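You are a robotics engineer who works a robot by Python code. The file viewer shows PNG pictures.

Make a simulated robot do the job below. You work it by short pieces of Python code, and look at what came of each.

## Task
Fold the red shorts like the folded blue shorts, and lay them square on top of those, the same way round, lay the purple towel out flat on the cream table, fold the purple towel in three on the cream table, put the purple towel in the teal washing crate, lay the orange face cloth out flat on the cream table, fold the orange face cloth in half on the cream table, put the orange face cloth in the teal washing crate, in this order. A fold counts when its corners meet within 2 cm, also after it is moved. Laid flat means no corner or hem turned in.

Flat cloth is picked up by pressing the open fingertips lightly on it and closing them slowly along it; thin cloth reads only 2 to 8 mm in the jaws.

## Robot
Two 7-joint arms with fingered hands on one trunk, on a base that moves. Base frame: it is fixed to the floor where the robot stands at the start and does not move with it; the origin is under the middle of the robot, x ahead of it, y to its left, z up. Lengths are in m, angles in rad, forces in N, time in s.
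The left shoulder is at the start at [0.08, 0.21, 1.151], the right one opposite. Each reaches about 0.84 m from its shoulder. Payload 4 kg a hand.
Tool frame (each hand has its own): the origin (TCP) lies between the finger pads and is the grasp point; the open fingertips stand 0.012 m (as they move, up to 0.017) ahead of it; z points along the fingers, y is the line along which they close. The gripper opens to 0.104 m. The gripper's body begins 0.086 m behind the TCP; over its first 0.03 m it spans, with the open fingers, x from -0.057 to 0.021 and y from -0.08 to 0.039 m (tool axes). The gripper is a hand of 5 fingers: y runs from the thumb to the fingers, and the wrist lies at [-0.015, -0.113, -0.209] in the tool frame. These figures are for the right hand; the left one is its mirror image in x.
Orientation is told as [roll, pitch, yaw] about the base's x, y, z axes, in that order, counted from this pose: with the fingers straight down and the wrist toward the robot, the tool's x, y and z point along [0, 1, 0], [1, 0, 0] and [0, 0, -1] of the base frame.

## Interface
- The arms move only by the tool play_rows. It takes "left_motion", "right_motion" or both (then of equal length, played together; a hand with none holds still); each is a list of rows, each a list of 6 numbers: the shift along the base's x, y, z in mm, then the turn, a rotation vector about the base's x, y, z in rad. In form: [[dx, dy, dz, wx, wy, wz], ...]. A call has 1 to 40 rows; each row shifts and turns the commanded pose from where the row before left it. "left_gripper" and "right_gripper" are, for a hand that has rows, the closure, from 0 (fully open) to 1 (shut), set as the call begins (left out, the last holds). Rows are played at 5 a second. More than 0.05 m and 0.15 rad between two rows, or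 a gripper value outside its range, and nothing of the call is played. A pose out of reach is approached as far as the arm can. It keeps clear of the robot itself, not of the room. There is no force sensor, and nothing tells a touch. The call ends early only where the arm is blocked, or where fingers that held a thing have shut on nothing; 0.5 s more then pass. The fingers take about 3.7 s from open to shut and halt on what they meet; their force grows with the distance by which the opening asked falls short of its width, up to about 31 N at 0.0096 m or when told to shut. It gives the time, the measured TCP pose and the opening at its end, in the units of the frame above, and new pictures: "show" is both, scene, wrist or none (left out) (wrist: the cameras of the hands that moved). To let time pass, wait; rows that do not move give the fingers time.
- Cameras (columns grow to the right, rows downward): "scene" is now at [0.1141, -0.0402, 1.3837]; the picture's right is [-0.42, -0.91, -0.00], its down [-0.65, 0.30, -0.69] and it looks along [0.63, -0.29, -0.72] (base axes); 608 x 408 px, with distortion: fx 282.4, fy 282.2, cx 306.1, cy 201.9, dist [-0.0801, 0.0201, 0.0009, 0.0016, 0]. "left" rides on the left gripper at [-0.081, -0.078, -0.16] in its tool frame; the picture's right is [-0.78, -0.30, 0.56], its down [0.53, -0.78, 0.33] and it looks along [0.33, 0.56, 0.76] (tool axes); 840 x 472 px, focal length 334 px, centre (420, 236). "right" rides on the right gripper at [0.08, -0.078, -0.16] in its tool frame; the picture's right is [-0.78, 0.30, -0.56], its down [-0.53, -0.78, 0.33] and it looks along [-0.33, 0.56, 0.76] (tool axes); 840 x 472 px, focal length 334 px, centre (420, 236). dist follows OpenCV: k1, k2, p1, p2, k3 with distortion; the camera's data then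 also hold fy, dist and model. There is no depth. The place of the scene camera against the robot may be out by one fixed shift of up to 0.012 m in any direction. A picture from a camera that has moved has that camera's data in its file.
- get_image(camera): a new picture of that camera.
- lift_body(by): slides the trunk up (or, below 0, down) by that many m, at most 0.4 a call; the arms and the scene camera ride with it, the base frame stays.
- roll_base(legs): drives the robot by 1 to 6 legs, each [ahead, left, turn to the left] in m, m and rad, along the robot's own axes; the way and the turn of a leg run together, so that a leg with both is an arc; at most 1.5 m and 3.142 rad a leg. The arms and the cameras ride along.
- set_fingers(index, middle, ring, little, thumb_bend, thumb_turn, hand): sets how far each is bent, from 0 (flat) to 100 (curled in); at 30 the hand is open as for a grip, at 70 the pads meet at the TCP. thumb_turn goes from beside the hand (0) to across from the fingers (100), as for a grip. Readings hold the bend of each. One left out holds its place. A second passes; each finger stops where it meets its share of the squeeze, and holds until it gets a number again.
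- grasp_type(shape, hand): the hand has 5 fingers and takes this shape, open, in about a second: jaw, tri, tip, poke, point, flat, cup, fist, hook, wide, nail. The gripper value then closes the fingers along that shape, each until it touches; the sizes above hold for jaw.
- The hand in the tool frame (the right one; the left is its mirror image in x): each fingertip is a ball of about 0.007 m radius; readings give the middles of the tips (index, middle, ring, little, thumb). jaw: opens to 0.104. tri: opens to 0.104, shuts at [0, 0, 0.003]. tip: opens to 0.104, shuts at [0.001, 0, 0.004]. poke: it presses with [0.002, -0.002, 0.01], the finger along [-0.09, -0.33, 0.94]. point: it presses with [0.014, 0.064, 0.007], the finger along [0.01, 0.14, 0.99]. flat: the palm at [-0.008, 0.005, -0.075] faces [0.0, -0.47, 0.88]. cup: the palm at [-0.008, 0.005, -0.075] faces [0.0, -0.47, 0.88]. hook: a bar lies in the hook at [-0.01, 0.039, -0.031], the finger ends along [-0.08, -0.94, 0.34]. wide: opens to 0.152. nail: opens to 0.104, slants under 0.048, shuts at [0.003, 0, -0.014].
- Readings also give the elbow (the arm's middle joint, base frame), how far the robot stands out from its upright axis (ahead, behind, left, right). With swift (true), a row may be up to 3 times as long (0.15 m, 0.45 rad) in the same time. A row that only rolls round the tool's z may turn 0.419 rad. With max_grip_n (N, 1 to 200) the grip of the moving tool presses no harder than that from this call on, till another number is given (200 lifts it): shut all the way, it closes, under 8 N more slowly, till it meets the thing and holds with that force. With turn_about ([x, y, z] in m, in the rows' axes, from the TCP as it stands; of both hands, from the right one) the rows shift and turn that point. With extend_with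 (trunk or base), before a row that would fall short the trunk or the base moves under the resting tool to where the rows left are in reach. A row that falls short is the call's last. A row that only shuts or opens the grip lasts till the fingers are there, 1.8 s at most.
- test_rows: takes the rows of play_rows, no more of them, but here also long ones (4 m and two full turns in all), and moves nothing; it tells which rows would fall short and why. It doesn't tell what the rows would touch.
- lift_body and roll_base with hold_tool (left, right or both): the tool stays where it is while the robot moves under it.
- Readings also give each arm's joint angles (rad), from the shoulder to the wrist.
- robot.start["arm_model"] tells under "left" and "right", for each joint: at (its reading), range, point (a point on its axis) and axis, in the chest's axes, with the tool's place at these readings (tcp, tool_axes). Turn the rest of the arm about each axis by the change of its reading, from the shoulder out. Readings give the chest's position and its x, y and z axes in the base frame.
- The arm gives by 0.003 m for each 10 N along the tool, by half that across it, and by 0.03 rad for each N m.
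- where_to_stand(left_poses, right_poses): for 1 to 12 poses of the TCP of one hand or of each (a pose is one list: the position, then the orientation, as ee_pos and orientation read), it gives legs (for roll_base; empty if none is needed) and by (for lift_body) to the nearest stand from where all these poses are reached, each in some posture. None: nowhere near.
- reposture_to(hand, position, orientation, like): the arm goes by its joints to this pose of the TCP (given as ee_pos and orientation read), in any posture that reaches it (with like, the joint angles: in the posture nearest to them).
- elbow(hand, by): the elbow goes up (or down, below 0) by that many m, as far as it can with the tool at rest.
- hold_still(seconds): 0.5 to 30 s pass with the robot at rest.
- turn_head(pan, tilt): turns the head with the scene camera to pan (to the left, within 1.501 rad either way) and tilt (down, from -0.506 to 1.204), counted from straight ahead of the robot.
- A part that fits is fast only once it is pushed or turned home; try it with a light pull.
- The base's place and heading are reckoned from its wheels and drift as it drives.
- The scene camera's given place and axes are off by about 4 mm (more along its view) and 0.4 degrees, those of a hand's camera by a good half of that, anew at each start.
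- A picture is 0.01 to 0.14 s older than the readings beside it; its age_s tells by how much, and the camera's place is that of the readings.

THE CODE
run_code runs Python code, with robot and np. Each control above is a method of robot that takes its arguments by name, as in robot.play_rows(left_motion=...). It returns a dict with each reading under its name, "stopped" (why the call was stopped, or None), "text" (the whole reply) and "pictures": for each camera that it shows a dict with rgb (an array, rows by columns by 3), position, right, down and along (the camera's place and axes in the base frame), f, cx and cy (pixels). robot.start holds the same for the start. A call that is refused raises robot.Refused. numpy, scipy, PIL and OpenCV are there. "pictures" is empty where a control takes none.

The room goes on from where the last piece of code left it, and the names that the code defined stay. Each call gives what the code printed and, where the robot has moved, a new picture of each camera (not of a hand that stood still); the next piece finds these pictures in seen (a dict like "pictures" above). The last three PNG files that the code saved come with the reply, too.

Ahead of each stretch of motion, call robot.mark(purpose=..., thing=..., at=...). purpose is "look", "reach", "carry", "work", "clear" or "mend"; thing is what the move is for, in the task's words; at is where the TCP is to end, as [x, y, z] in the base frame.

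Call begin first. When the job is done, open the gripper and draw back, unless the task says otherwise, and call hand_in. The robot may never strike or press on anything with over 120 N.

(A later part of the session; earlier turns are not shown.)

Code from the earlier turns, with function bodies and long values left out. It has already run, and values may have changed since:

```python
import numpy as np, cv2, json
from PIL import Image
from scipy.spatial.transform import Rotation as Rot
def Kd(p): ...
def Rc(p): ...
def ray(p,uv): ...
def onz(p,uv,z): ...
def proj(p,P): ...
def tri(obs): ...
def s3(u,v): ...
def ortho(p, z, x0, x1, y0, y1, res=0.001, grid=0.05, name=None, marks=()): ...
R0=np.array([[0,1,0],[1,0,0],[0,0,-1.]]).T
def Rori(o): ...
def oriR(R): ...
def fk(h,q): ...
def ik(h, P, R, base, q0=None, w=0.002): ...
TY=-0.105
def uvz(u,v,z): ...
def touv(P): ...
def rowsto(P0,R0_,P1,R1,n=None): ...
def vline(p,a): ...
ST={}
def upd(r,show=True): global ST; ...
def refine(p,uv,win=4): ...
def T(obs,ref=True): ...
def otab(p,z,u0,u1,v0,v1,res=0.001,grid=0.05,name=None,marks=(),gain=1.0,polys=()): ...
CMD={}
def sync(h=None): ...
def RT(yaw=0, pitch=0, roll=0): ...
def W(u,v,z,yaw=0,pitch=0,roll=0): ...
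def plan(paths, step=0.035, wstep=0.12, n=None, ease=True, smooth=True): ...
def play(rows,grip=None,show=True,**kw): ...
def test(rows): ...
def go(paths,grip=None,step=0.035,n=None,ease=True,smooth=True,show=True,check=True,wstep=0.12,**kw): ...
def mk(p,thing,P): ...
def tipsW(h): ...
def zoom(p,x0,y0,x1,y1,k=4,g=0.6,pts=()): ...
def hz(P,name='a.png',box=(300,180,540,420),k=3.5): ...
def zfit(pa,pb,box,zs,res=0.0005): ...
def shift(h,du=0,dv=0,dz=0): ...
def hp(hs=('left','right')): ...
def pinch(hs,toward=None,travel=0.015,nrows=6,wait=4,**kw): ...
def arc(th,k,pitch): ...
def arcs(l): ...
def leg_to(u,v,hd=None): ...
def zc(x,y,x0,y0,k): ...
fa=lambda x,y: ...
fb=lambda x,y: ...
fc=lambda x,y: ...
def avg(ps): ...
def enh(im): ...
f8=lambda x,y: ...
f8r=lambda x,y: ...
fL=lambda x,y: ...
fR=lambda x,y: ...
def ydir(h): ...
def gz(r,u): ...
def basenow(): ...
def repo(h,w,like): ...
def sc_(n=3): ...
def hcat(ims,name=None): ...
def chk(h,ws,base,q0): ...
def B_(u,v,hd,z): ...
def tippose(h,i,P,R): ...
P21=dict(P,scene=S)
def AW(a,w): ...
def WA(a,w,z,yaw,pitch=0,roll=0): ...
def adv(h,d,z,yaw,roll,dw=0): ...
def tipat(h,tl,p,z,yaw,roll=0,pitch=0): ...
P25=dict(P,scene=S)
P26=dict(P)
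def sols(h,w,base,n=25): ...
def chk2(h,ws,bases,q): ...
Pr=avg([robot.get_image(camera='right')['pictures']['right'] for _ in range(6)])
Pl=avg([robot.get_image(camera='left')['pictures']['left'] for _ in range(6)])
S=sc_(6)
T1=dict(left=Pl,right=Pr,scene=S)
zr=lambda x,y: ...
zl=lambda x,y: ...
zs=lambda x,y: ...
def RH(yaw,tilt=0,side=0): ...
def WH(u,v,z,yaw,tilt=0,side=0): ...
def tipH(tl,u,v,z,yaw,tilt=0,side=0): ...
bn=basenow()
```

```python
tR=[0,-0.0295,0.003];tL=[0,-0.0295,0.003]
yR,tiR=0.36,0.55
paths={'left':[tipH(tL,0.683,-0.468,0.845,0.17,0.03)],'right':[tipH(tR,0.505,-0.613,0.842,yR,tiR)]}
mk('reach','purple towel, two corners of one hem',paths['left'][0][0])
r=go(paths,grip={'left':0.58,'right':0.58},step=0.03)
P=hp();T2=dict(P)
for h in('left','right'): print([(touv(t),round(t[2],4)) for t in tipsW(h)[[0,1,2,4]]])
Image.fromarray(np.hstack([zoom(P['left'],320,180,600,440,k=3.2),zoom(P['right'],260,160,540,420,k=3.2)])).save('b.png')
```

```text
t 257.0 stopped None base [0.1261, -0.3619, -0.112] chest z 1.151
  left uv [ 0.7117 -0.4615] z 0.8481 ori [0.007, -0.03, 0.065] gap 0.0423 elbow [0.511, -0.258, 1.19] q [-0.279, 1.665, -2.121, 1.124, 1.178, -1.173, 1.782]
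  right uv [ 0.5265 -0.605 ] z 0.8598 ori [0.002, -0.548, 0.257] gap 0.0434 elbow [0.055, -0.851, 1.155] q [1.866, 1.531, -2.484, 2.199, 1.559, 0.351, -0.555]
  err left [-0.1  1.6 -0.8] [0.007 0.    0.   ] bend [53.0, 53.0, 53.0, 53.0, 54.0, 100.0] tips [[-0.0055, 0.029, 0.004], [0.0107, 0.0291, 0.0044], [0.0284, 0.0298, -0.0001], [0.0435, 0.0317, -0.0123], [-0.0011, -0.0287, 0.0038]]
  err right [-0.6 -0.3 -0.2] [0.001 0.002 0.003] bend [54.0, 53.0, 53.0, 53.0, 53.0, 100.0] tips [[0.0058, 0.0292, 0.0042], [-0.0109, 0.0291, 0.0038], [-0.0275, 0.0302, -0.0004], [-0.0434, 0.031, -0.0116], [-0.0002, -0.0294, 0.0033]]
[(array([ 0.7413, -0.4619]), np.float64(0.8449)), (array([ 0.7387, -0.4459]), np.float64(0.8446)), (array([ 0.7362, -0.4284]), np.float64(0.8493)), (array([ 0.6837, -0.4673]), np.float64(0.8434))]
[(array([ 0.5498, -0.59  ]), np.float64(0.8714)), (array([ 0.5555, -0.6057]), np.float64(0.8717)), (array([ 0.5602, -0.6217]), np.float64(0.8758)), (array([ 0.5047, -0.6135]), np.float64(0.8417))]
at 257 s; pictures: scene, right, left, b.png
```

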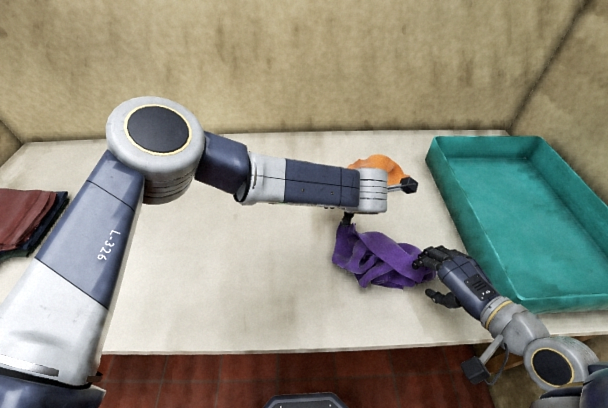

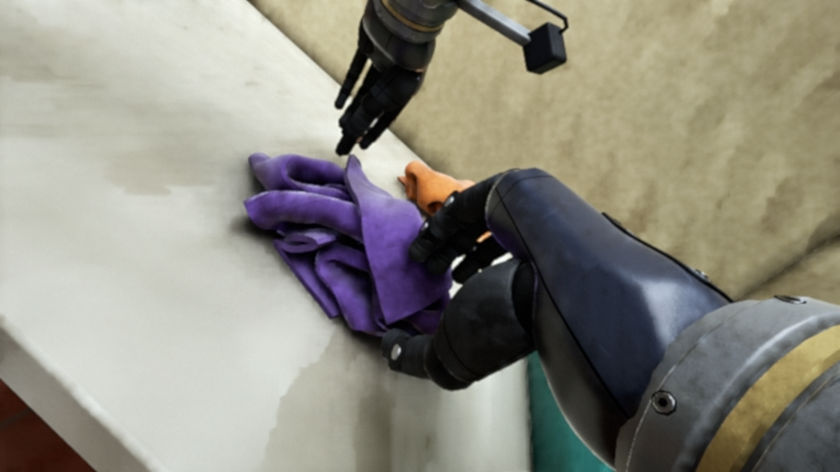

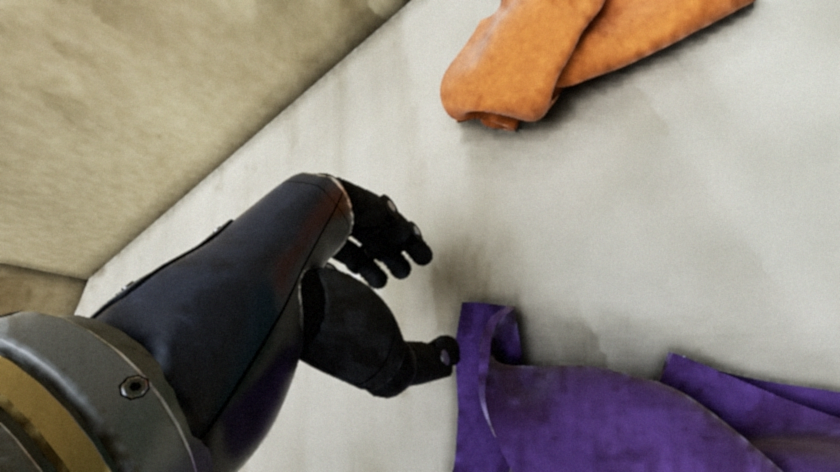

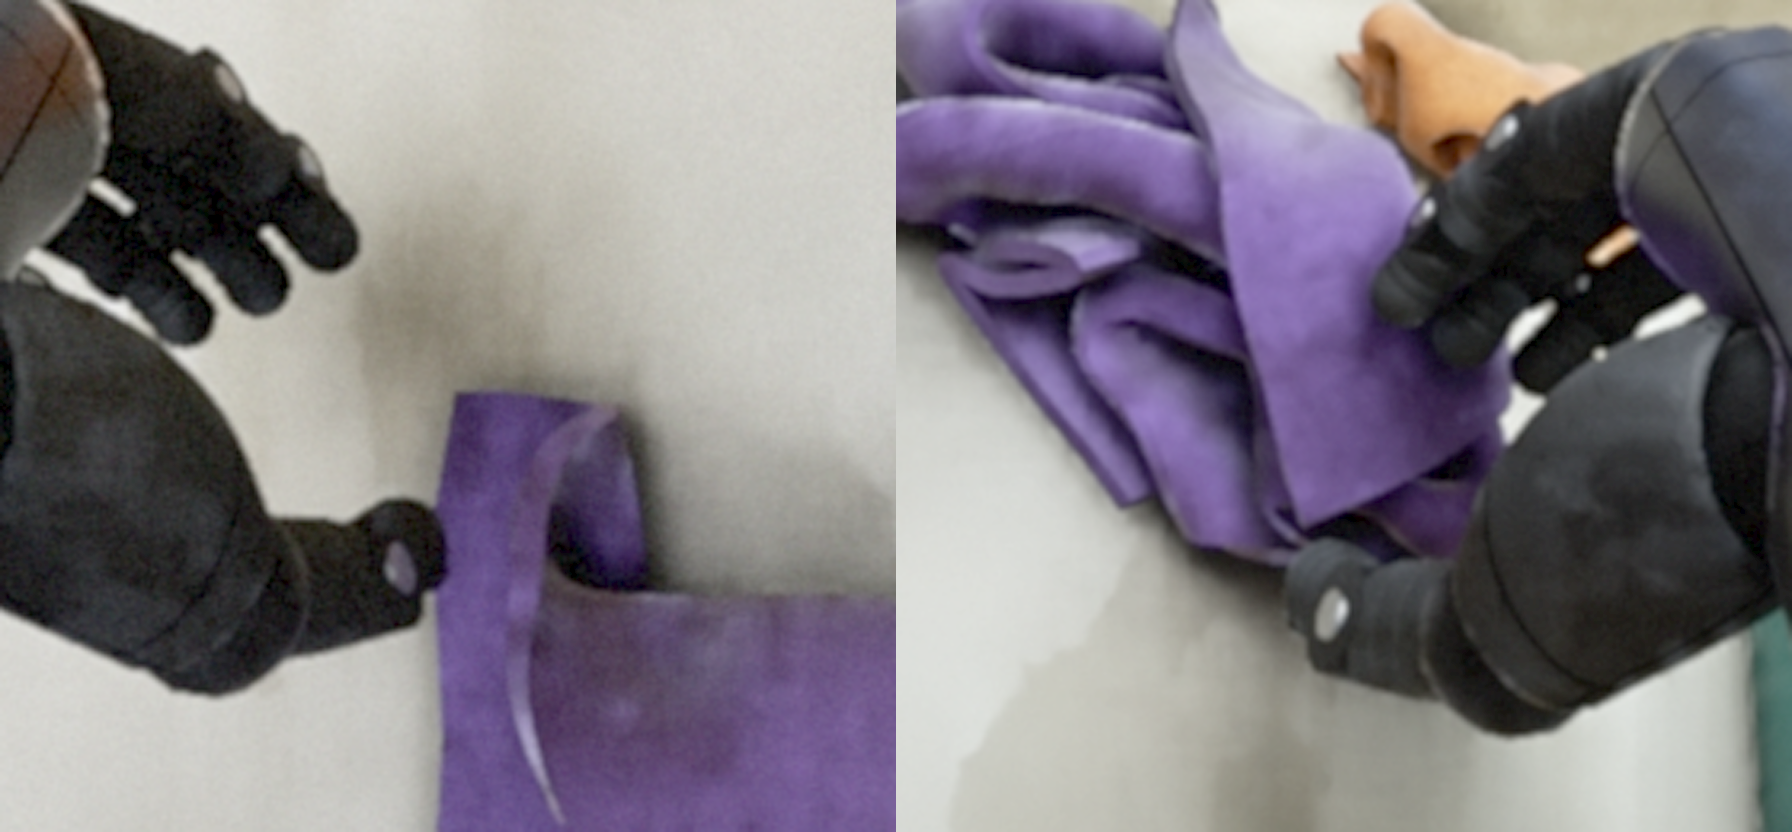

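```python
zr0=lambda x,y: zc(x,y,140,70,5); zl0=lambda x,y: zc(x,y,490,60,4)
zr=lambda x,y: zc(x-896,y,260,160,3.2); zl=lambda x,y: zc(x,y,320,180,3.2)
print('A');A=T([(P['left'],zl(456,393)),(T1['left'],zl0(87,797))],ref=False)
print('B');B=T([(P['right'],zr(1303,528)),(T1['right'],zr0(350,960))],ref=False)
print('C');T([(P['right'],zr(1120,505)),(T1['right'],zr0(274,855))],ref=False)
# edge of B towards the right: intersect rays of one view with the edge curve of the other
def edge3(p1,pts1,p2,curve):
    out=[]
    cv=np.array(curve,float);cv=np.vstack([np.linspace(cv[i],cv[i+1],40) for i in range(len(cv)-1)])
    for a in pts1:
        o,v=ray(p1,a);ts=np.linspace(0.08,0.5,800);X=o+ts[:,None]*v/np.linalg.norm(v);uv=proj(p2,X)
        d=np.linalg.norm(uv[:,None]-cv[None],axis=2).min(1);i=d.argmin();out.append(X[i]);print('  ',touv(X[i]),X[i][2].round(4),d[i].round(1))
    return out
edge3(P['right'],[zr(1360,500),zr(1420,472)],T1['right'],[zr0(350,960),zr0(470,962),zr0(615,945),zr0(700,925),zr0(775,885)])
edge3(P['right'],[zr(1278,460),zr(1255,380),zr(1235,290)],T1['right'],[zr0(350,960),zr0(345,820),zr0(328,650),zr0(345,540),zr0(410,430)]);
```

```text
A
[ 0.7163 -0.4654] 0.8085 [0.0002, 0.0002]
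B
[ 0.5317 -0.6061] 0.8303 [0.0001, 0.0001]
C
[ 0.5335 -0.5769] 0.8029 [0.0003, 0.0003]
   [ 0.5762 -0.617 ] 0.8148 0.2
   [ 0.5319 -0.6143] 0.8566 0.0
   [ 0.5358 -0.5939] 0.8351 0.3
   [ 0.5401 -0.58  ] 0.8423 0.2
   [ 0.5443 -0.5651] 0.8519 0.3
at 257 s; pictures: none, as the robot has not moved
```

```python
yR,tiR=0.45,0.47
tRs=ST['right_fingertips'][4];tLs=ST['left_fingertips'][4]
wL=tipH(tLs,0.683,-0.4705,0.8115,0.17,-0.04);wR=tipH(tRs,0.5235,-0.6105,0.826,yR,tiR)
go({'left':[tipH(tLs,0.683,-0.467,0.828,0.17,-0.02),wL],'right':[tipH(tRs,0.514,-0.614,0.83,yR,0.52),wR]},n=5,show=False)
for h in('left','right'): print([(touv(t),round(t[2],4)) for t in tipsW(h)[[0,1,4]]])
rows=plan({'left':[tipH([-0.001,-0.009,0.003],0.683,-0.4705,0.812,0.17,-0.04)],'right':[tipH([0,-0.009,0.003],0.5235,-0.6105,0.826,yR,tiR)]},n=6,ease=False)
for h in rows: rows[h]+=[[0]*6]*3
r=play(rows,{'left':1.0,'right':1.0},show=False)
for h in('left','right'): print(ST[h+'_finger_gap'],[(touv(t),round(t[2],4)) for t in tipsW(h)[[0,1,4]]])
mk('work','purple towel, lifted by two corners to spread it',uvz(0.6,-0.6,0.87))
r=go({'left':[shift('left',0,0,0.035)],'right':[shift('right',0.002,0,0.035)]},n=4)
P=hp();T3=dict(P)
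Image.fromarray(np.hstack([zoom(P['left'],320,180,600,440,k=3.2),zoom(P['right'],260,160,540,420,k=3.2)])).save('b.png')
```

```text
[(array([ 0.7402, -0.4645]), np.float64(0.8082)), (array([ 0.7376, -0.4485]), np.float64(0.8079)), (array([ 0.6827, -0.4699]), np.float64(0.811))]
[(array([ 0.5675, -0.5825]), np.float64(0.8516)), (array([ 0.5745, -0.5977]), np.float64(0.8519)), (array([ 0.5227, -0.6108]), np.float64(0.8258))]
0.0 [(array([ 0.6958, -0.4725]), np.float64(0.8107)), (array([ 0.6914, -0.4575]), np.float64(0.8112)), (array([ 0.6898, -0.4663]), np.float64(0.8133))]
0.0 [(array([ 0.5322, -0.5995]), np.float64(0.8319)), (array([ 0.5394, -0.6153]), np.float64(0.8301)), (array([ 0.5228, -0.6104]), np.float64(0.8245))]
t 262.3 stopped None base [0.1261, -0.3619, -0.112] chest z 1.1507
  left uv [ 0.6918 -0.4673] z 0.8489 ori [0.005, 0.042, 0.065] gap 0.0 elbow [0.513, -0.255, 1.189] q [-0.269, 1.665, -2.073, 1.145, 1.23, -1.199, 1.752]
  right uv [ 0.5316 -0.608 ] z 0.8682 ori [0.0, -0.471, 0.344] gap 0.0 elbow [0.093, -0.861, 1.202] q [1.731, 1.691, -2.431, 2.194, 1.522, 0.321, -0.353]
  err left [ 0.   0.7 -0.7] [ 0.005  0.002 -0.   ] bend [69.0, 71.0, 71.0, 71.0, 70.0, 100.0] tips [[-0.0072, 0.0053, 0.0049], [0.0112, 0.0023, 0.0043], [0.0282, 0.0033, -0.0002], [0.0421, 0.004, -0.0119], [0.0012, -0.0019, 0.0014]]
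  err right [ 0.  -0.4  0.4] [ 0.    -0.001 -0.001] bend [70.0, 70.0, 72.0, 72.0, 71.0, 100.0] tips [[0.0061, 0.0039, 0.0037], [-0.0108, 0.0028, 0.0048], [-0.0268, -0.0001, 0.0016], [-0.0429, 0.002, -0.0124], [-0.0002, -0.007, 0.0023]]
at 263 s; pictures: scene, right, left, b.png
```

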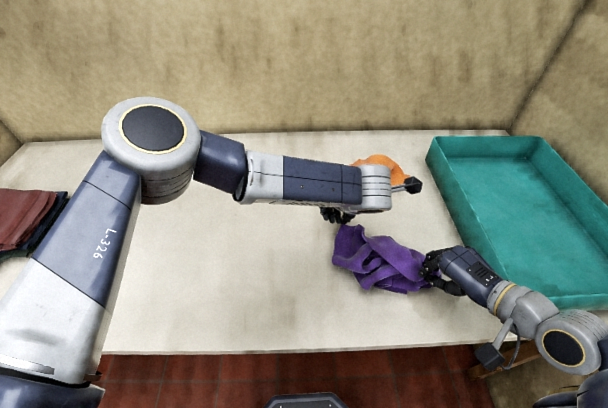

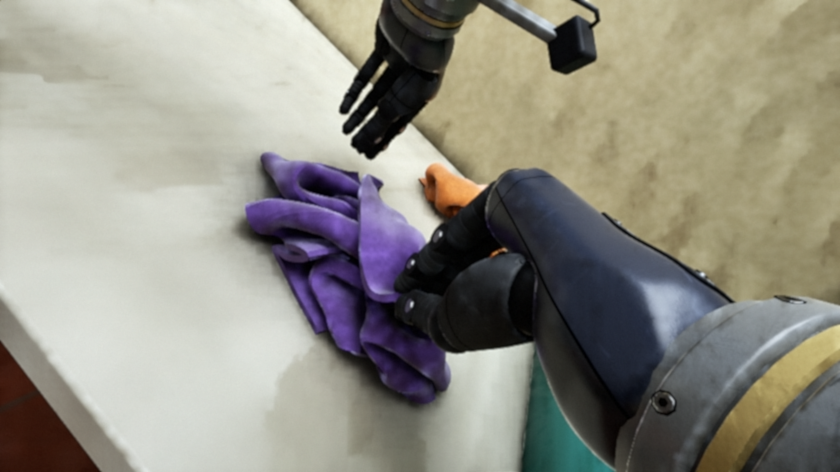

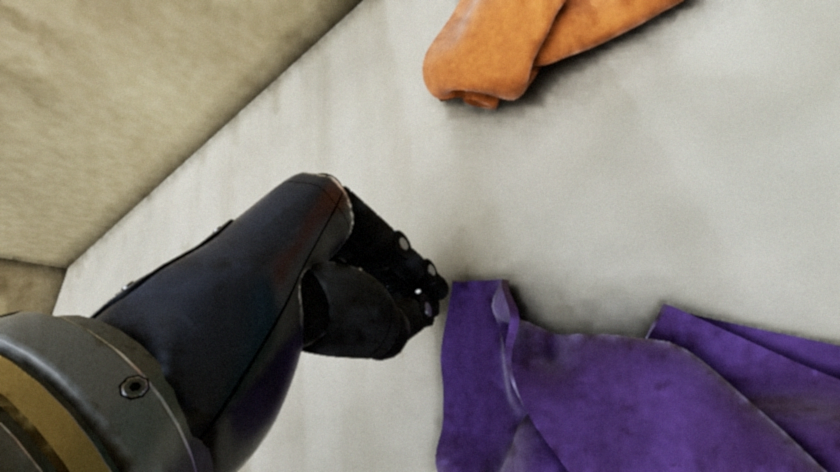

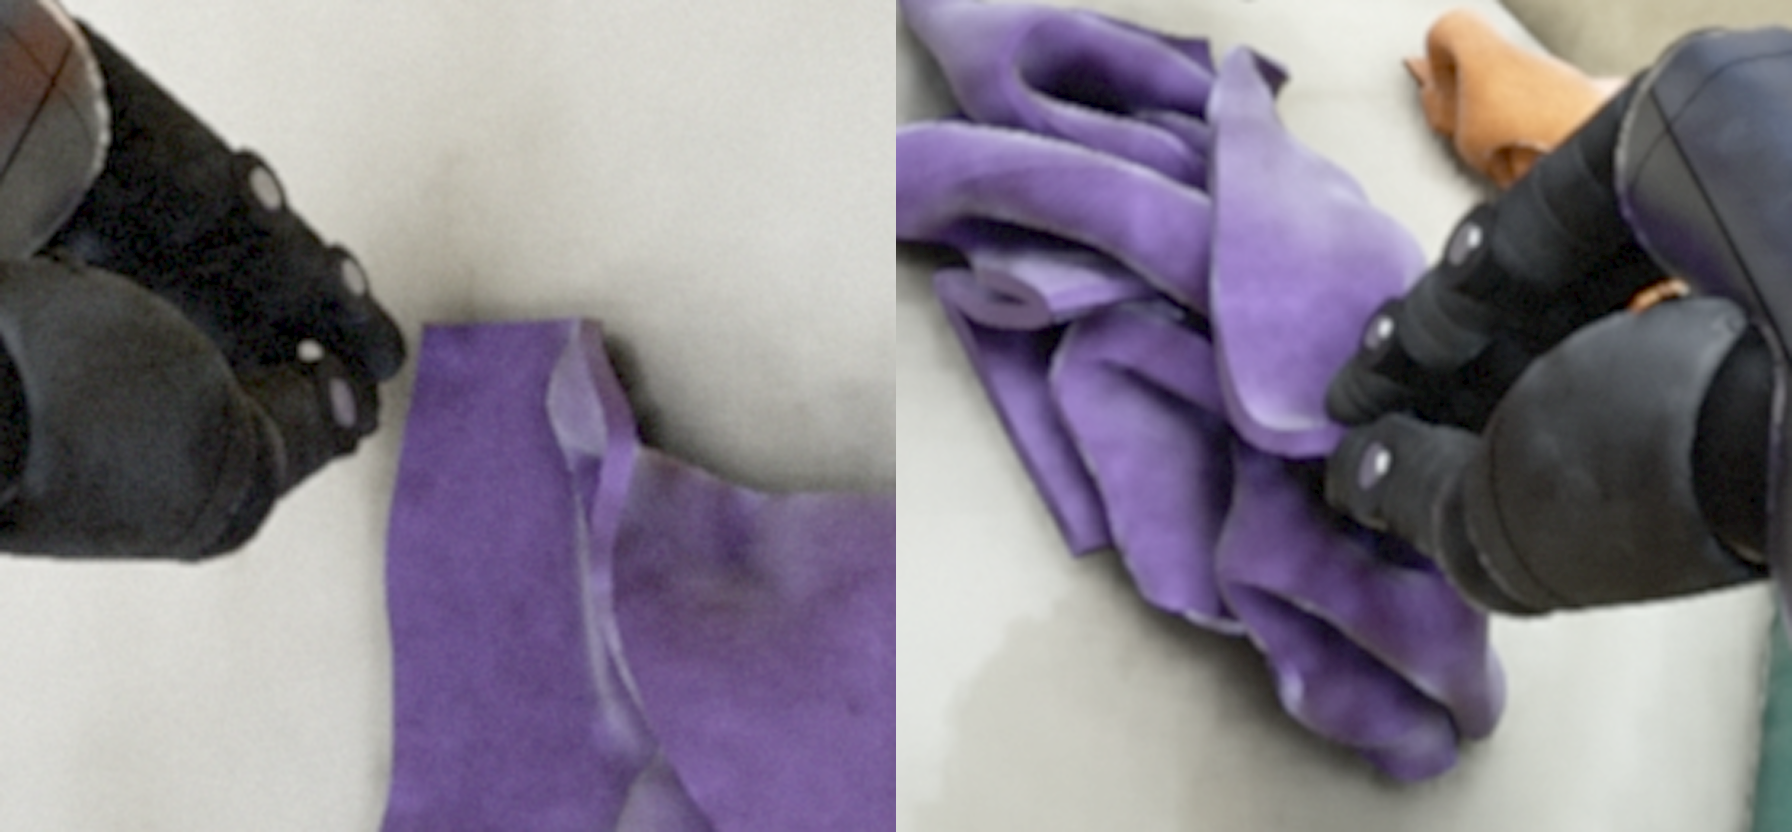

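```python
otab(P['left'],0.804,0.62,0.76,-0.54,-0.40,res=0.0002,grid=0.02,gain=1.6,name='a.png',marks=[touv(t) for t in tipsW('left')]);
print(touv(onz(P['left'],zc(423,324,320,180,3.2),0.804)))
```

```text
[ 0.7121 -0.4658]
at 263 s; pictures: a.png
```

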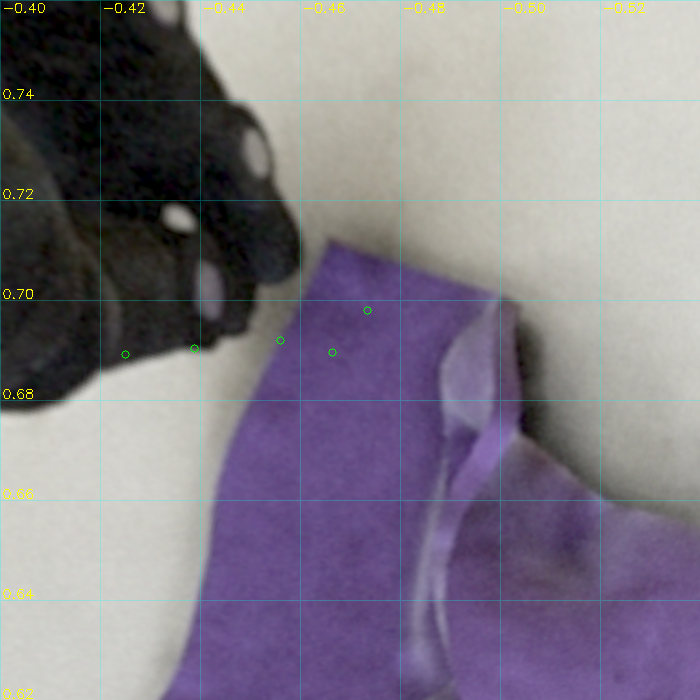

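```python
mk('mend','purple towel, corner A pinched anew',uvz(0.674,-0.468,0.814))
go({'left':[WH(0.676,-0.466,0.843,-0.2,0.02)]},grip={'left':0.60},n=6,show=False)
go({'left':[WH(0.673,-0.468,0.8135,-0.2,0.02)]},n=4,show=False)
print([(touv(t),round(t[2],4)) for t in tipsW('left')[[0,1,4]]])
r=pinch(['left'],'thumb',0.017,6,3,show=False)
print(ST['left_finger_gap'],[(touv(t),round(t[2],4)) for t in tipsW('left')[[0,1,4]]])
r=go({'left':[shift('left',0,0,0.04)]},n=4)
P=hp();T4=dict(P)
Image.fromarray(np.hstack([zoom(P['left'],320,180,600,440,k=3.2),zoom(P['right'],240,60,520,320,k=3.2)])).save('b.png')
```

```text
[(array([ 0.7004, -0.4778]), np.float64(0.8114)), (array([ 0.7014, -0.4613]), np.float64(0.8113)), (array([ 0.6448, -0.4605]), np.float64(0.8113))]
0.0 [(array([ 0.6602, -0.47  ]), np.float64(0.8104)), (array([ 0.6635, -0.4555]), np.float64(0.8114)), (array([ 0.6466, -0.463 ]), np.float64(0.8121))]
t 269.0 stopped None base [0.1261, -0.3619, -0.112] chest z 1.1504
  left uv [ 0.6562 -0.463 ] z 0.8532 ori [0.003, -0.019, -0.309] gap 0.0 elbow [0.519, -0.218, 1.21] q [-0.141, 1.737, -2.108, 1.45, 1.054, -1.009, 1.688]
  right uv [ 0.5314 -0.6077] z 0.8674 ori [0.0, -0.471, 0.346] gap 0.0 elbow [0.093, -0.861, 1.201] q [1.731, 1.689, -2.433, 2.192, 1.52, 0.321, -0.354]
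  err left [ 0.1  1.7 -0.3] [ 0.003  0.    -0.004] bend [68.0, 70.0, 72.0, 72.0, 69.0, 100.0] tips [[-0.0072, 0.0049, 0.0054], [0.008, 0.0052, 0.0055], [0.0283, -0.0002, -0.0002], [0.0423, 0.0013, -0.0118], [-0.0013, -0.01, 0.0029]]
at 269 s; pictures: scene, left, b.png
```

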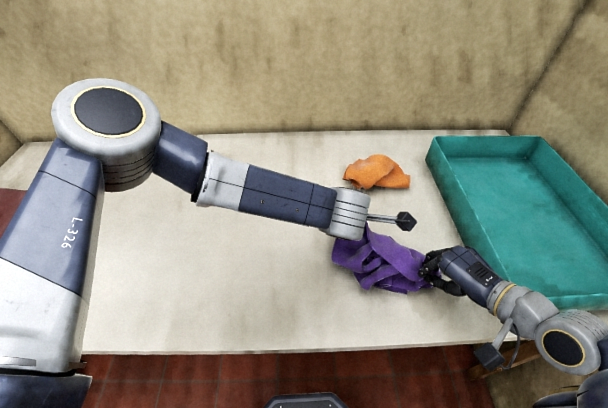

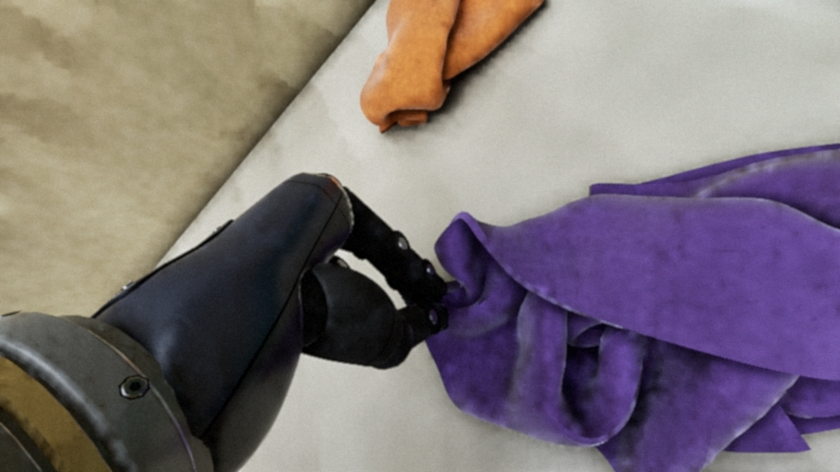

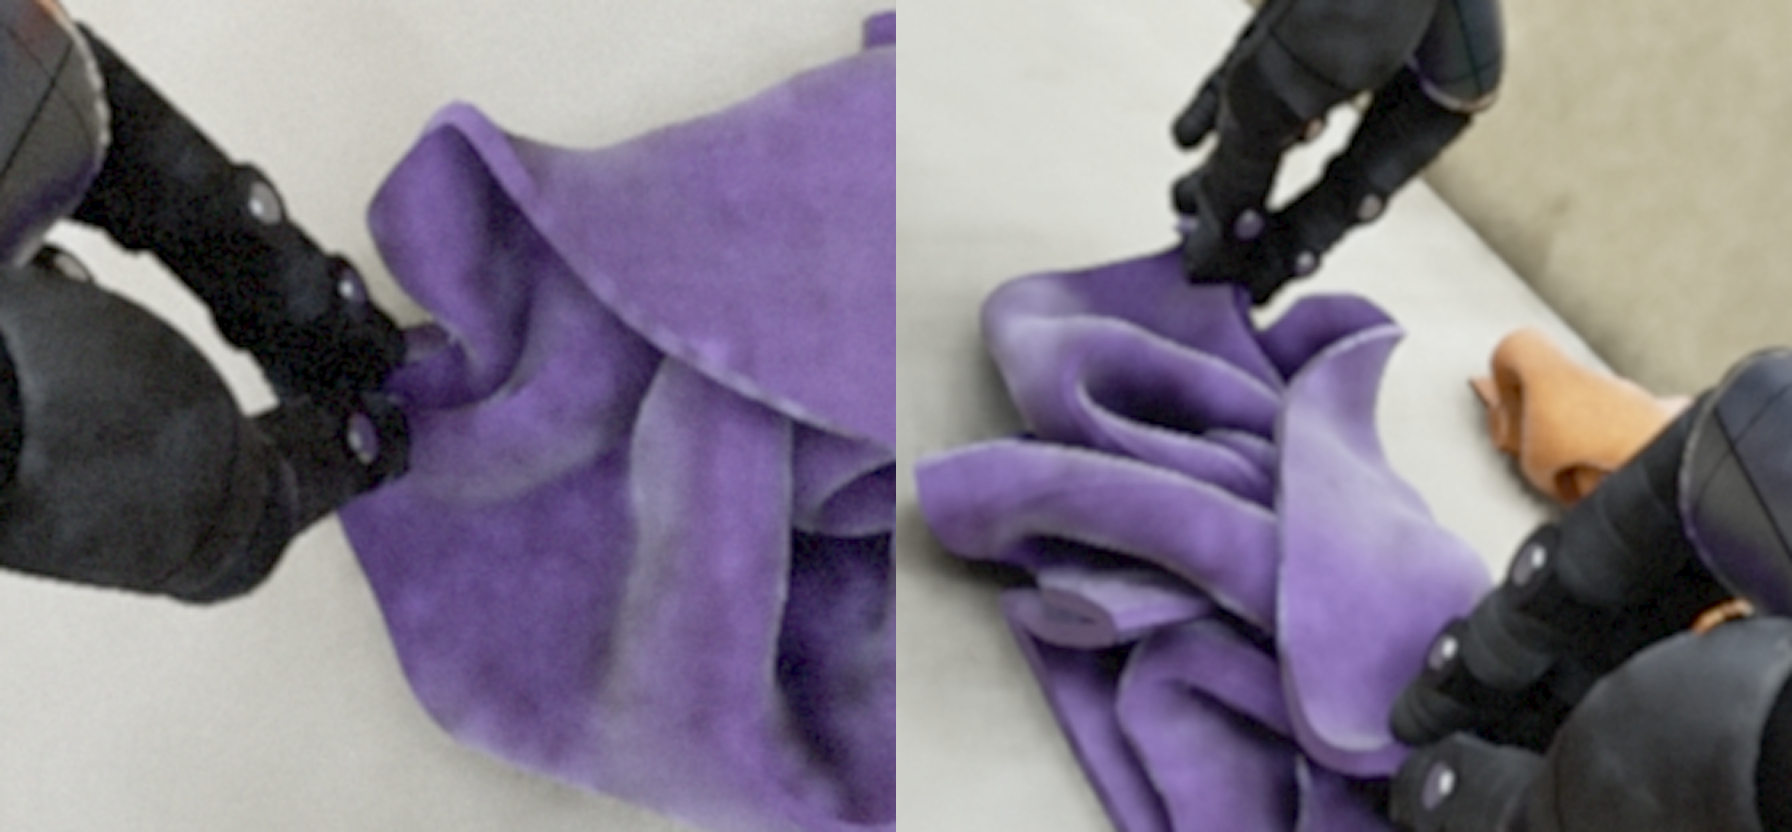

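```python
paths={'left':[WH(0.63,-0.37,0.97,-0.25,0.05),WH(0.56,-0.19,1.13,-0.3,0.2)],'right':[WH(0.55,-0.57,0.97,0.4,0.35),WH(0.56,-0.42,1.13,0.3,0.2)]}
mk('work','purple towel, lifted by two corners to spread it',paths['right'][-1][0])
r=go(paths,step=0.03)
S=sc_(1);Image.fromarray(cv2.resize(S['rgb'],None,fx=2,fy=2,interpolation=cv2.INTER_CUBIC)).save('a.png')
```

```text
NOT PLAYED: right hand would fall short: row 3, 5, 6, 7, 8, 9, 10, 11, 12, 13, 14, 15 (row 3: the arm would meet the robot's body; short by 0.02 m and 0.017 rad; another posture of the arm reaches the last pose; with extend_with the robot looks for a place from which the rows are in reach)
at 269 s; pictures: scene, a.png
```

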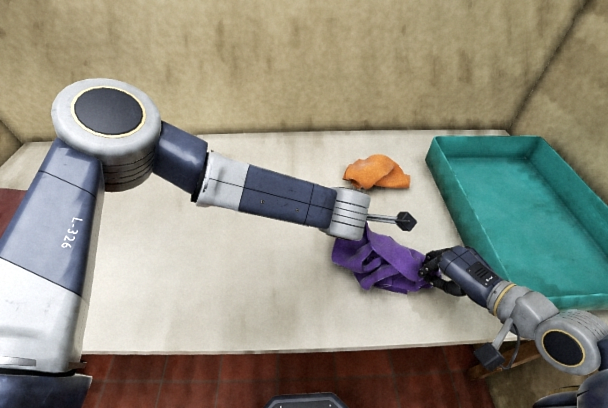

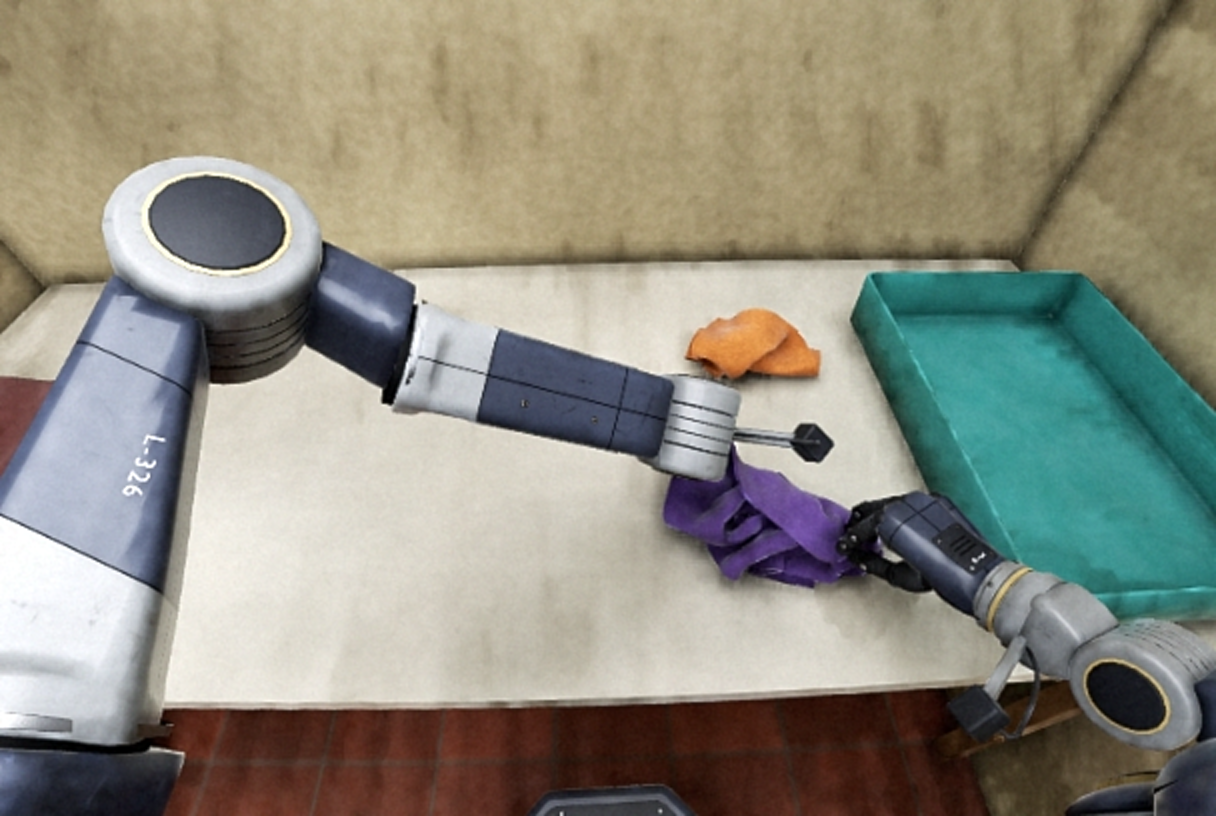

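```python
paths={'left':[WH(0.66,-0.38,0.96,-0.25,0.05),WH(0.66,-0.21,1.10,-0.3,0.15)],'right':[WH(0.61,-0.58,0.95,0.4,0.25),WH(0.66,-0.44,1.10,0.3,0.15)]}
mk('work','purple towel, lifted by two corners to spread it',paths['right'][-1][0])
r=go(paths,step=0.03)
S=sc_(1);Image.fromarray(cv2.resize(S['rgb'],None,fx=2,fy=2,interpolation=cv2.INTER_CUBIC)).save('a.png')
```

```text
NOT PLAYED: right hand would fall short: row 2, 4, 5, 6, 7, 8, 9, 10, 11, 12, 13, 14 (row 2: the arm would meet the robot's body; short by 0.004 m and 0.0 rad; another posture of the arm reaches the last pose; with extend_with the robot looks for a place from which the rows are in reach)
at 269 s; pictures: scene, a.png
```

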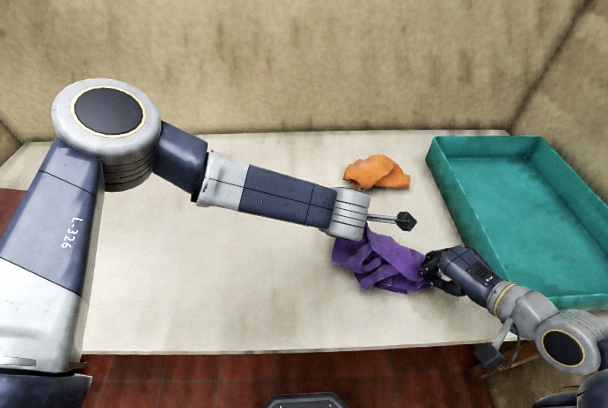

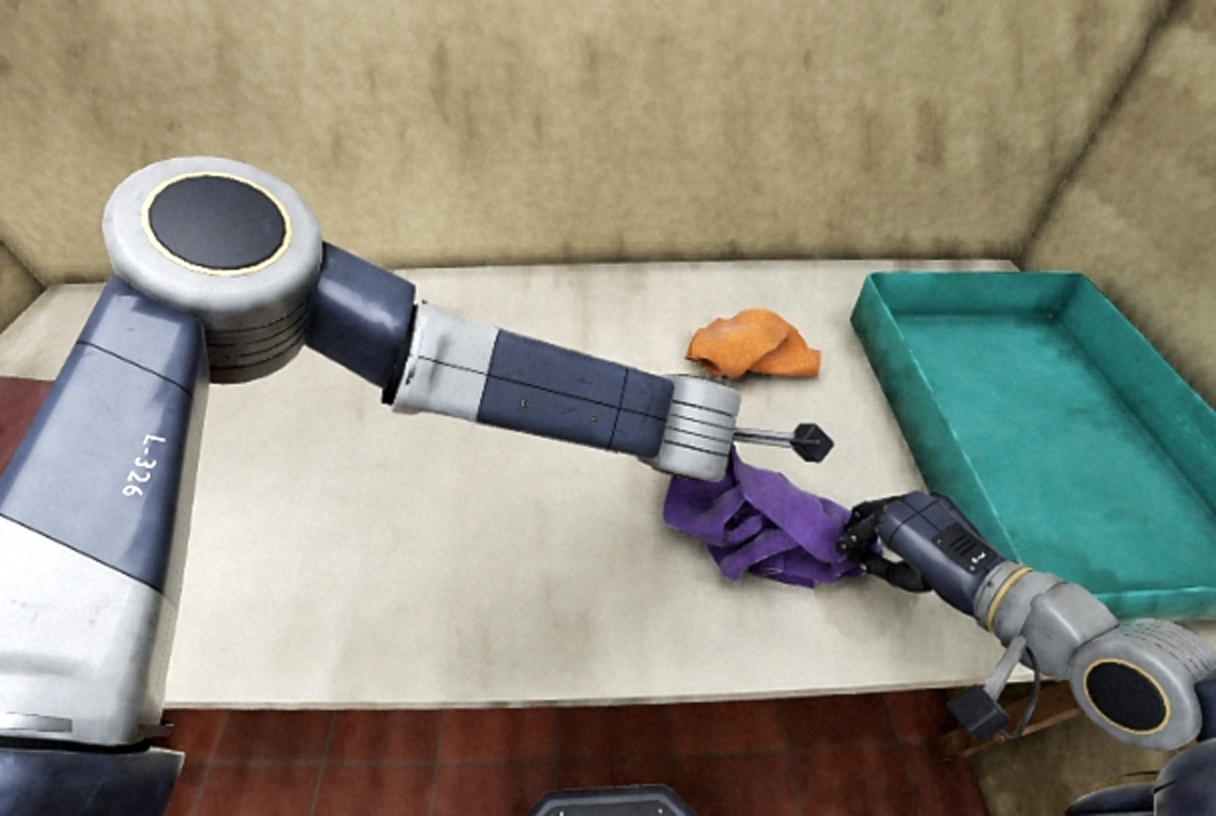

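```python
for L,R in [([WH(0.66,-0.42,0.88,-0.25,0.05),WH(0.66,-0.23,0.90,-0.3,0.1)],[WH(0.60,-0.60,0.88,0.4,0.25),WH(0.66,-0.46,0.90,0.3,0.1)]),
            ([WH(0.66,-0.42,0.90,-0.25,0.05),WH(0.66,-0.23,0.98,-0.3,0.1)],[WH(0.61,-0.61,0.875,0.4,0.2),WH(0.66,-0.46,0.98,0.3,0.1)])]:
    print(test(plan({'left':L,'right':R},step=0.03)))
    chk2('right',R,[basenow()]*2,np.array(ST['right_joint angles']))
```

```text
right hand would fall short: row 2, 3, 4, 5, 6, 7, 8, 9, 10, 11 (row 2: the arm would meet the robot's body; short by 0.01 m and 0.035 rad; another posture of the arm reaches the last pose; with extend_with the robot looks for a place from which the rows are in reach)
right [ 0.6 -0.6] 0.88 [ 1.1   2.07 -2.49  2.09  2.28  0.37 -0.38] 0.0001 elb [ 0.3426 -0.7894] 1.309 wr [ 0.4569 -0.676 ] 1.055
right [ 0.66 -0.46] 0.9 [ 0.51  2.14 -2.55  1.91  2.84  0.31 -0.36] 0.0377 elb [ 0.4452 -0.6841] 1.328 wr [ 0.543  -0.5629] 1.07
right hand would fall short: row 2, 3, 4, 7, 8, 9, 10, 11, 12 (row 2: the arm would meet the robot's body; short by 0.009 m and 0.035 rad; another posture of the arm reaches the last pose; with extend_with the robot looks for a place from which the rows are in reach)
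right [ 0.61 -0.61] 0.875 [ 1.06  2.08 -2.5   2.03  2.24  0.29 -0.29] 0.0001 elb [ 0.3509 -0.7825] 1.312 wr [ 0.4739 -0.6818] 1.056
right [ 0.66 -0.46] 0.98 [ 0.77  2.14 -1.89  1.96  1.25 -0.64  1.21] 0.0002 elb [ 0.4031 -0.7428] 1.32 wr [ 0.5369 -0.5143] 1.176
at 269 s; pictures: scene
```

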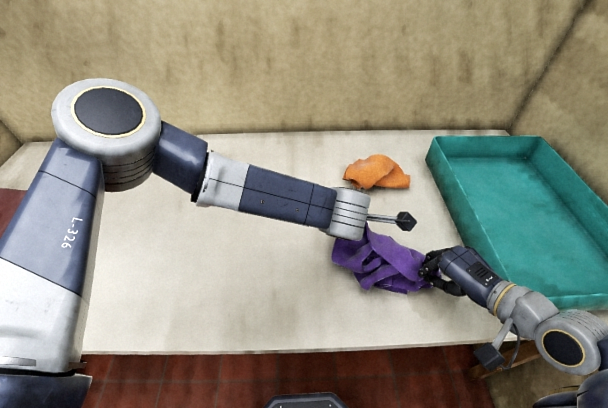

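```python
r=robot.elbow(hand='right',by=-0.14);upd(r);sync('right')
paths={'left':[WH(0.66,-0.38,0.96,-0.25,0.05),WH(0.66,-0.21,1.08,-0.3,0.15)],'right':[WH(0.61,-0.58,0.95,0.4,0.25),WH(0.66,-0.44,1.08,0.3,0.15)]}
chk2('right',paths['right'],[basenow()]*2,np.array(ST['right_joint angles']))
r=go(paths,step=0.03)
S=sc_(1);Image.fromarray(cv2.resize(S['rgb'],None,fx=2,fy=2,interpolation=cv2.INTER_CUBIC)).save('a.png')
```

```text
t 269.8 stopped None base [0.1261, -0.3619, -0.112] chest z 1.1505
  left uv [ 0.656  -0.4631] z 0.853 ori [0.003, -0.019, -0.309] gap 0.0 elbow [0.519, -0.218, 1.21] q [-0.141, 1.737, -2.108, 1.45, 1.054, -1.007, 1.688]
  right uv [ 0.531  -0.6081] z 0.8675 ori [0.0, -0.471, 0.344] gap 0.0 elbow [0.057, -0.851, 1.166] q [1.854, 1.574, -2.34, 2.192, 1.339, 0.157, -0.255]
right [ 0.61 -0.58] 0.95 [ 1.47  1.69 -1.76  2.15  1.14 -0.51  0.55] 0.0001 elb [ 0.2487 -0.8526] 1.192 wr [ 0.4666 -0.6573] 1.125
right [ 0.66 -0.44] 1.08 [ 0.85  2.12 -1.47  1.9   1.49 -0.95  0.98] 0.0 elb [ 0.3921 -0.7631] 1.306 wr [ 0.527  -0.4954] 1.27
NOT PLAYED: right hand would fall short: row 2, 3, 4, 5, 6, 7, 8, 9, 10, 11, 12, 13 (row 2: the arm would meet the robot's body; short by 0.003 m and 0.0 rad; another posture of the arm reaches the last pose; with extend_with the robot looks for a place from which the rows are in reach)
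at 270 s; pictures: scene, a.png
```

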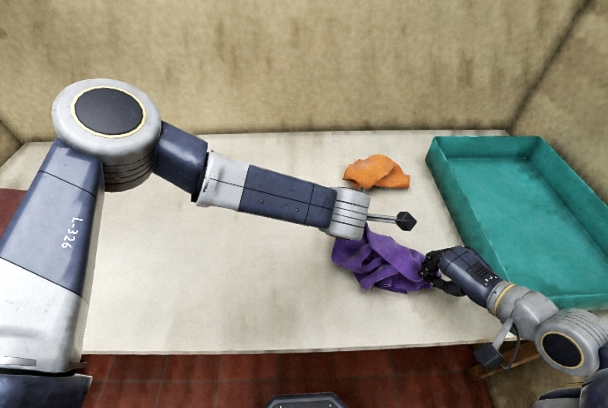

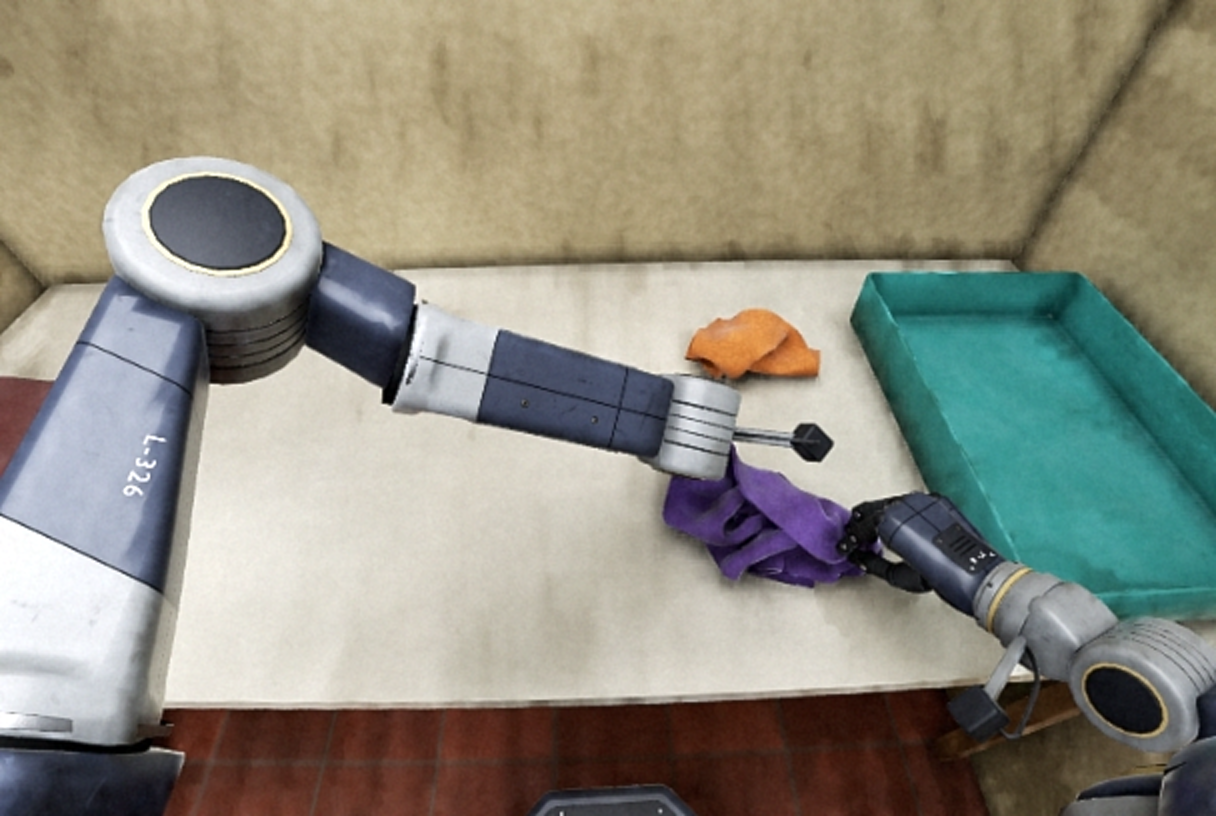

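```python
for L,R in [([WH(0.66,-0.40,0.90,-0.3,0.05),WH(0.66,-0.33,0.98,-0.3,0.1),WH(0.66,-0.21,1.08,-0.3,0.15)],[WH(0.532,-0.608,0.872,0.45,0.46),WH(0.59,-0.565,0.96,0.4,0.28),WH(0.66,-0.44,1.08,0.3,0.15)])]:
    print(test(plan({'left':L,'right':R},step=0.03)))
    print(test(plan({'left':L},step=0.03)))
    print(test(plan({'right':[WH(0.58,-0.68,0.90,0.4,0.3)]},step=0.03)))
```

```text
right hand would fall short: row 5, 6, 7, 8, 9, 10, 11, 12, 13, 14, 15 (row 5: the arm would meet the robot's body; short by 0.006 m and 0.017 rad; another posture of the arm reaches the last pose; with extend_with the robot looks for a place from which the rows are in reach)
every row is in reach
right hand would fall short: row 3 (row 3: the arm would meet the robot's body; short by 0.016 m and 0.035 rad; another posture of the arm reaches the last pose; with extend_with the robot looks for a place from which the rows are in reach)
at 270 s; pictures: scene
```

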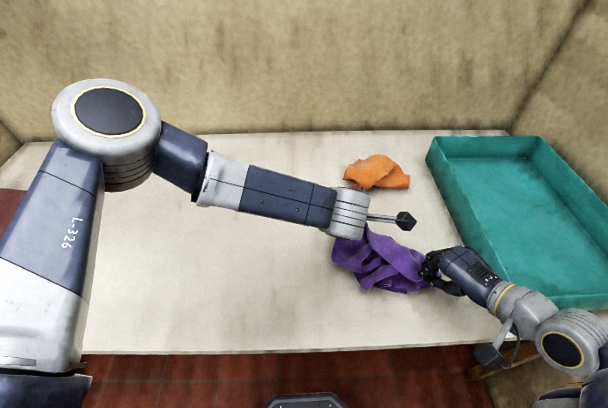

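```python
c=touv(CMD['right'][0]);z=CMD['right'][0][2]
for nm,w in [('fwd',WH(c[0]+0.1,c[1],z,0.45,0.47)),('up',WH(c[0],c[1],z+0.08,0.45,0.47)),('right',WH(c[0],c[1]-0.08,z,0.45,0.47)),('left',WH(c[0],c[1]+0.05,z,0.45,0.47)),('tilt',WH(c[0],c[1],z,0.45,0.1)),('yaw-',WH(c[0],c[1],z,0.0,0.47)),('yaw+',WH(c[0],c[1],z,0.9,0.47)),('fwd,tilt',WH(c[0]+0.1,c[1],z,0.45,0.1)),('fwd,yaw+',WH(c[0]+0.1,c[1],z,0.8,0.3))]:
    print(nm,test(plan({'right':[w]},step=0.02))[:150])
```

```text
fwd every row is in reach
up right hand would fall short: row 4, 5, 6 (row 4: the arm would meet the robot's body; short by 0.009 m and 0.0 rad; another posture of the arm reaches
right right hand would fall short: row 4 (row 4: the arm would meet the robot's body; short by 0.014 m and 0.0 rad; another posture of the arm reaches the l
left every row is in reach
tilt right hand would fall short: row 3, 4 (row 3: the arm would meet the robot's body; short by 0.0 m and 0.105 rad; another posture of the arm reaches th
yaw- every row is in reach
yaw+ right hand would fall short: row 3 (row 3: the arm would meet the robot's body; short by 0.0 m and 0.087 rad; another posture of the arm reaches the l
fwd,tilt right hand would fall short: row 3, 5, 6, 7 (row 3: the arm would meet the robot's body; short by 0.007 m and 0.017 rad; another posture of the arm re
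fwd,yaw+ right hand would fall short: row 4 (row 4: the arm would meet the robot's body; short by 0.018 m and 0.07 rad; another posture of the arm reaches the
at 270 s; pictures: scene
```

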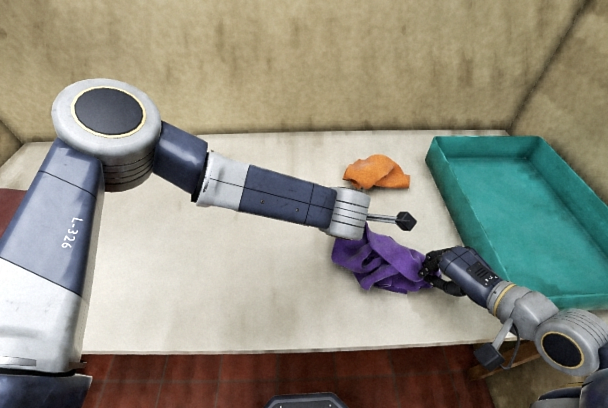

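```python
opts=[([WH(0.66,-0.39,0.90,-0.3,0.05),WH(0.67,-0.31,0.98,-0.3,0.1),WH(0.68,-0.21,1.08,-0.3,0.2)],[WH(0.60,-0.595,0.875,0.3,0.47),WH(0.66,-0.53,0.96,0.25,0.35),WH(0.68,-0.44,1.08,0.25,0.2)]),
([WH(0.66,-0.39,0.90,-0.3,0.05),WH(0.68,-0.31,0.98,-0.3,0.2),WH(0.70,-0.21,1.08,-0.3,0.35)],[WH(0.62,-0.59,0.875,0.25,0.47),WH(0.68,-0.53,0.96,0.2,0.45),WH(0.70,-0.44,1.08,0.2,0.35)])]
for L,R in opts:
    rows=plan({'left':L,'right':R},step=0.03);t=test(rows);print(t[:200])
    if t.startswith('every'):
        r=play(rows);break
S=sc_(1);Image.fromarray(cv2.resize(S['rgb'],None,fx=2,fy=2,interpolation=cv2.INTER_CUBIC)).save('a.png')
```

```text
right hand would fall short: row 5, 6, 7, 8, 9, 10, 11, 12, 13, 14 (row 5: the arm would meet the robot's body; short by 0.013 m and 0.017 rad; another posture of the arm reaches the last pose; with e
right hand would fall short: row 6, 7, 8, 9, 10, 11, 12, 13, 14 (row 6: the arm would meet the robot's body; short by 0.031 m and 0.017 rad; another posture of the arm reaches the last pose; with exte
at 270 s; pictures: scene, a.png
```

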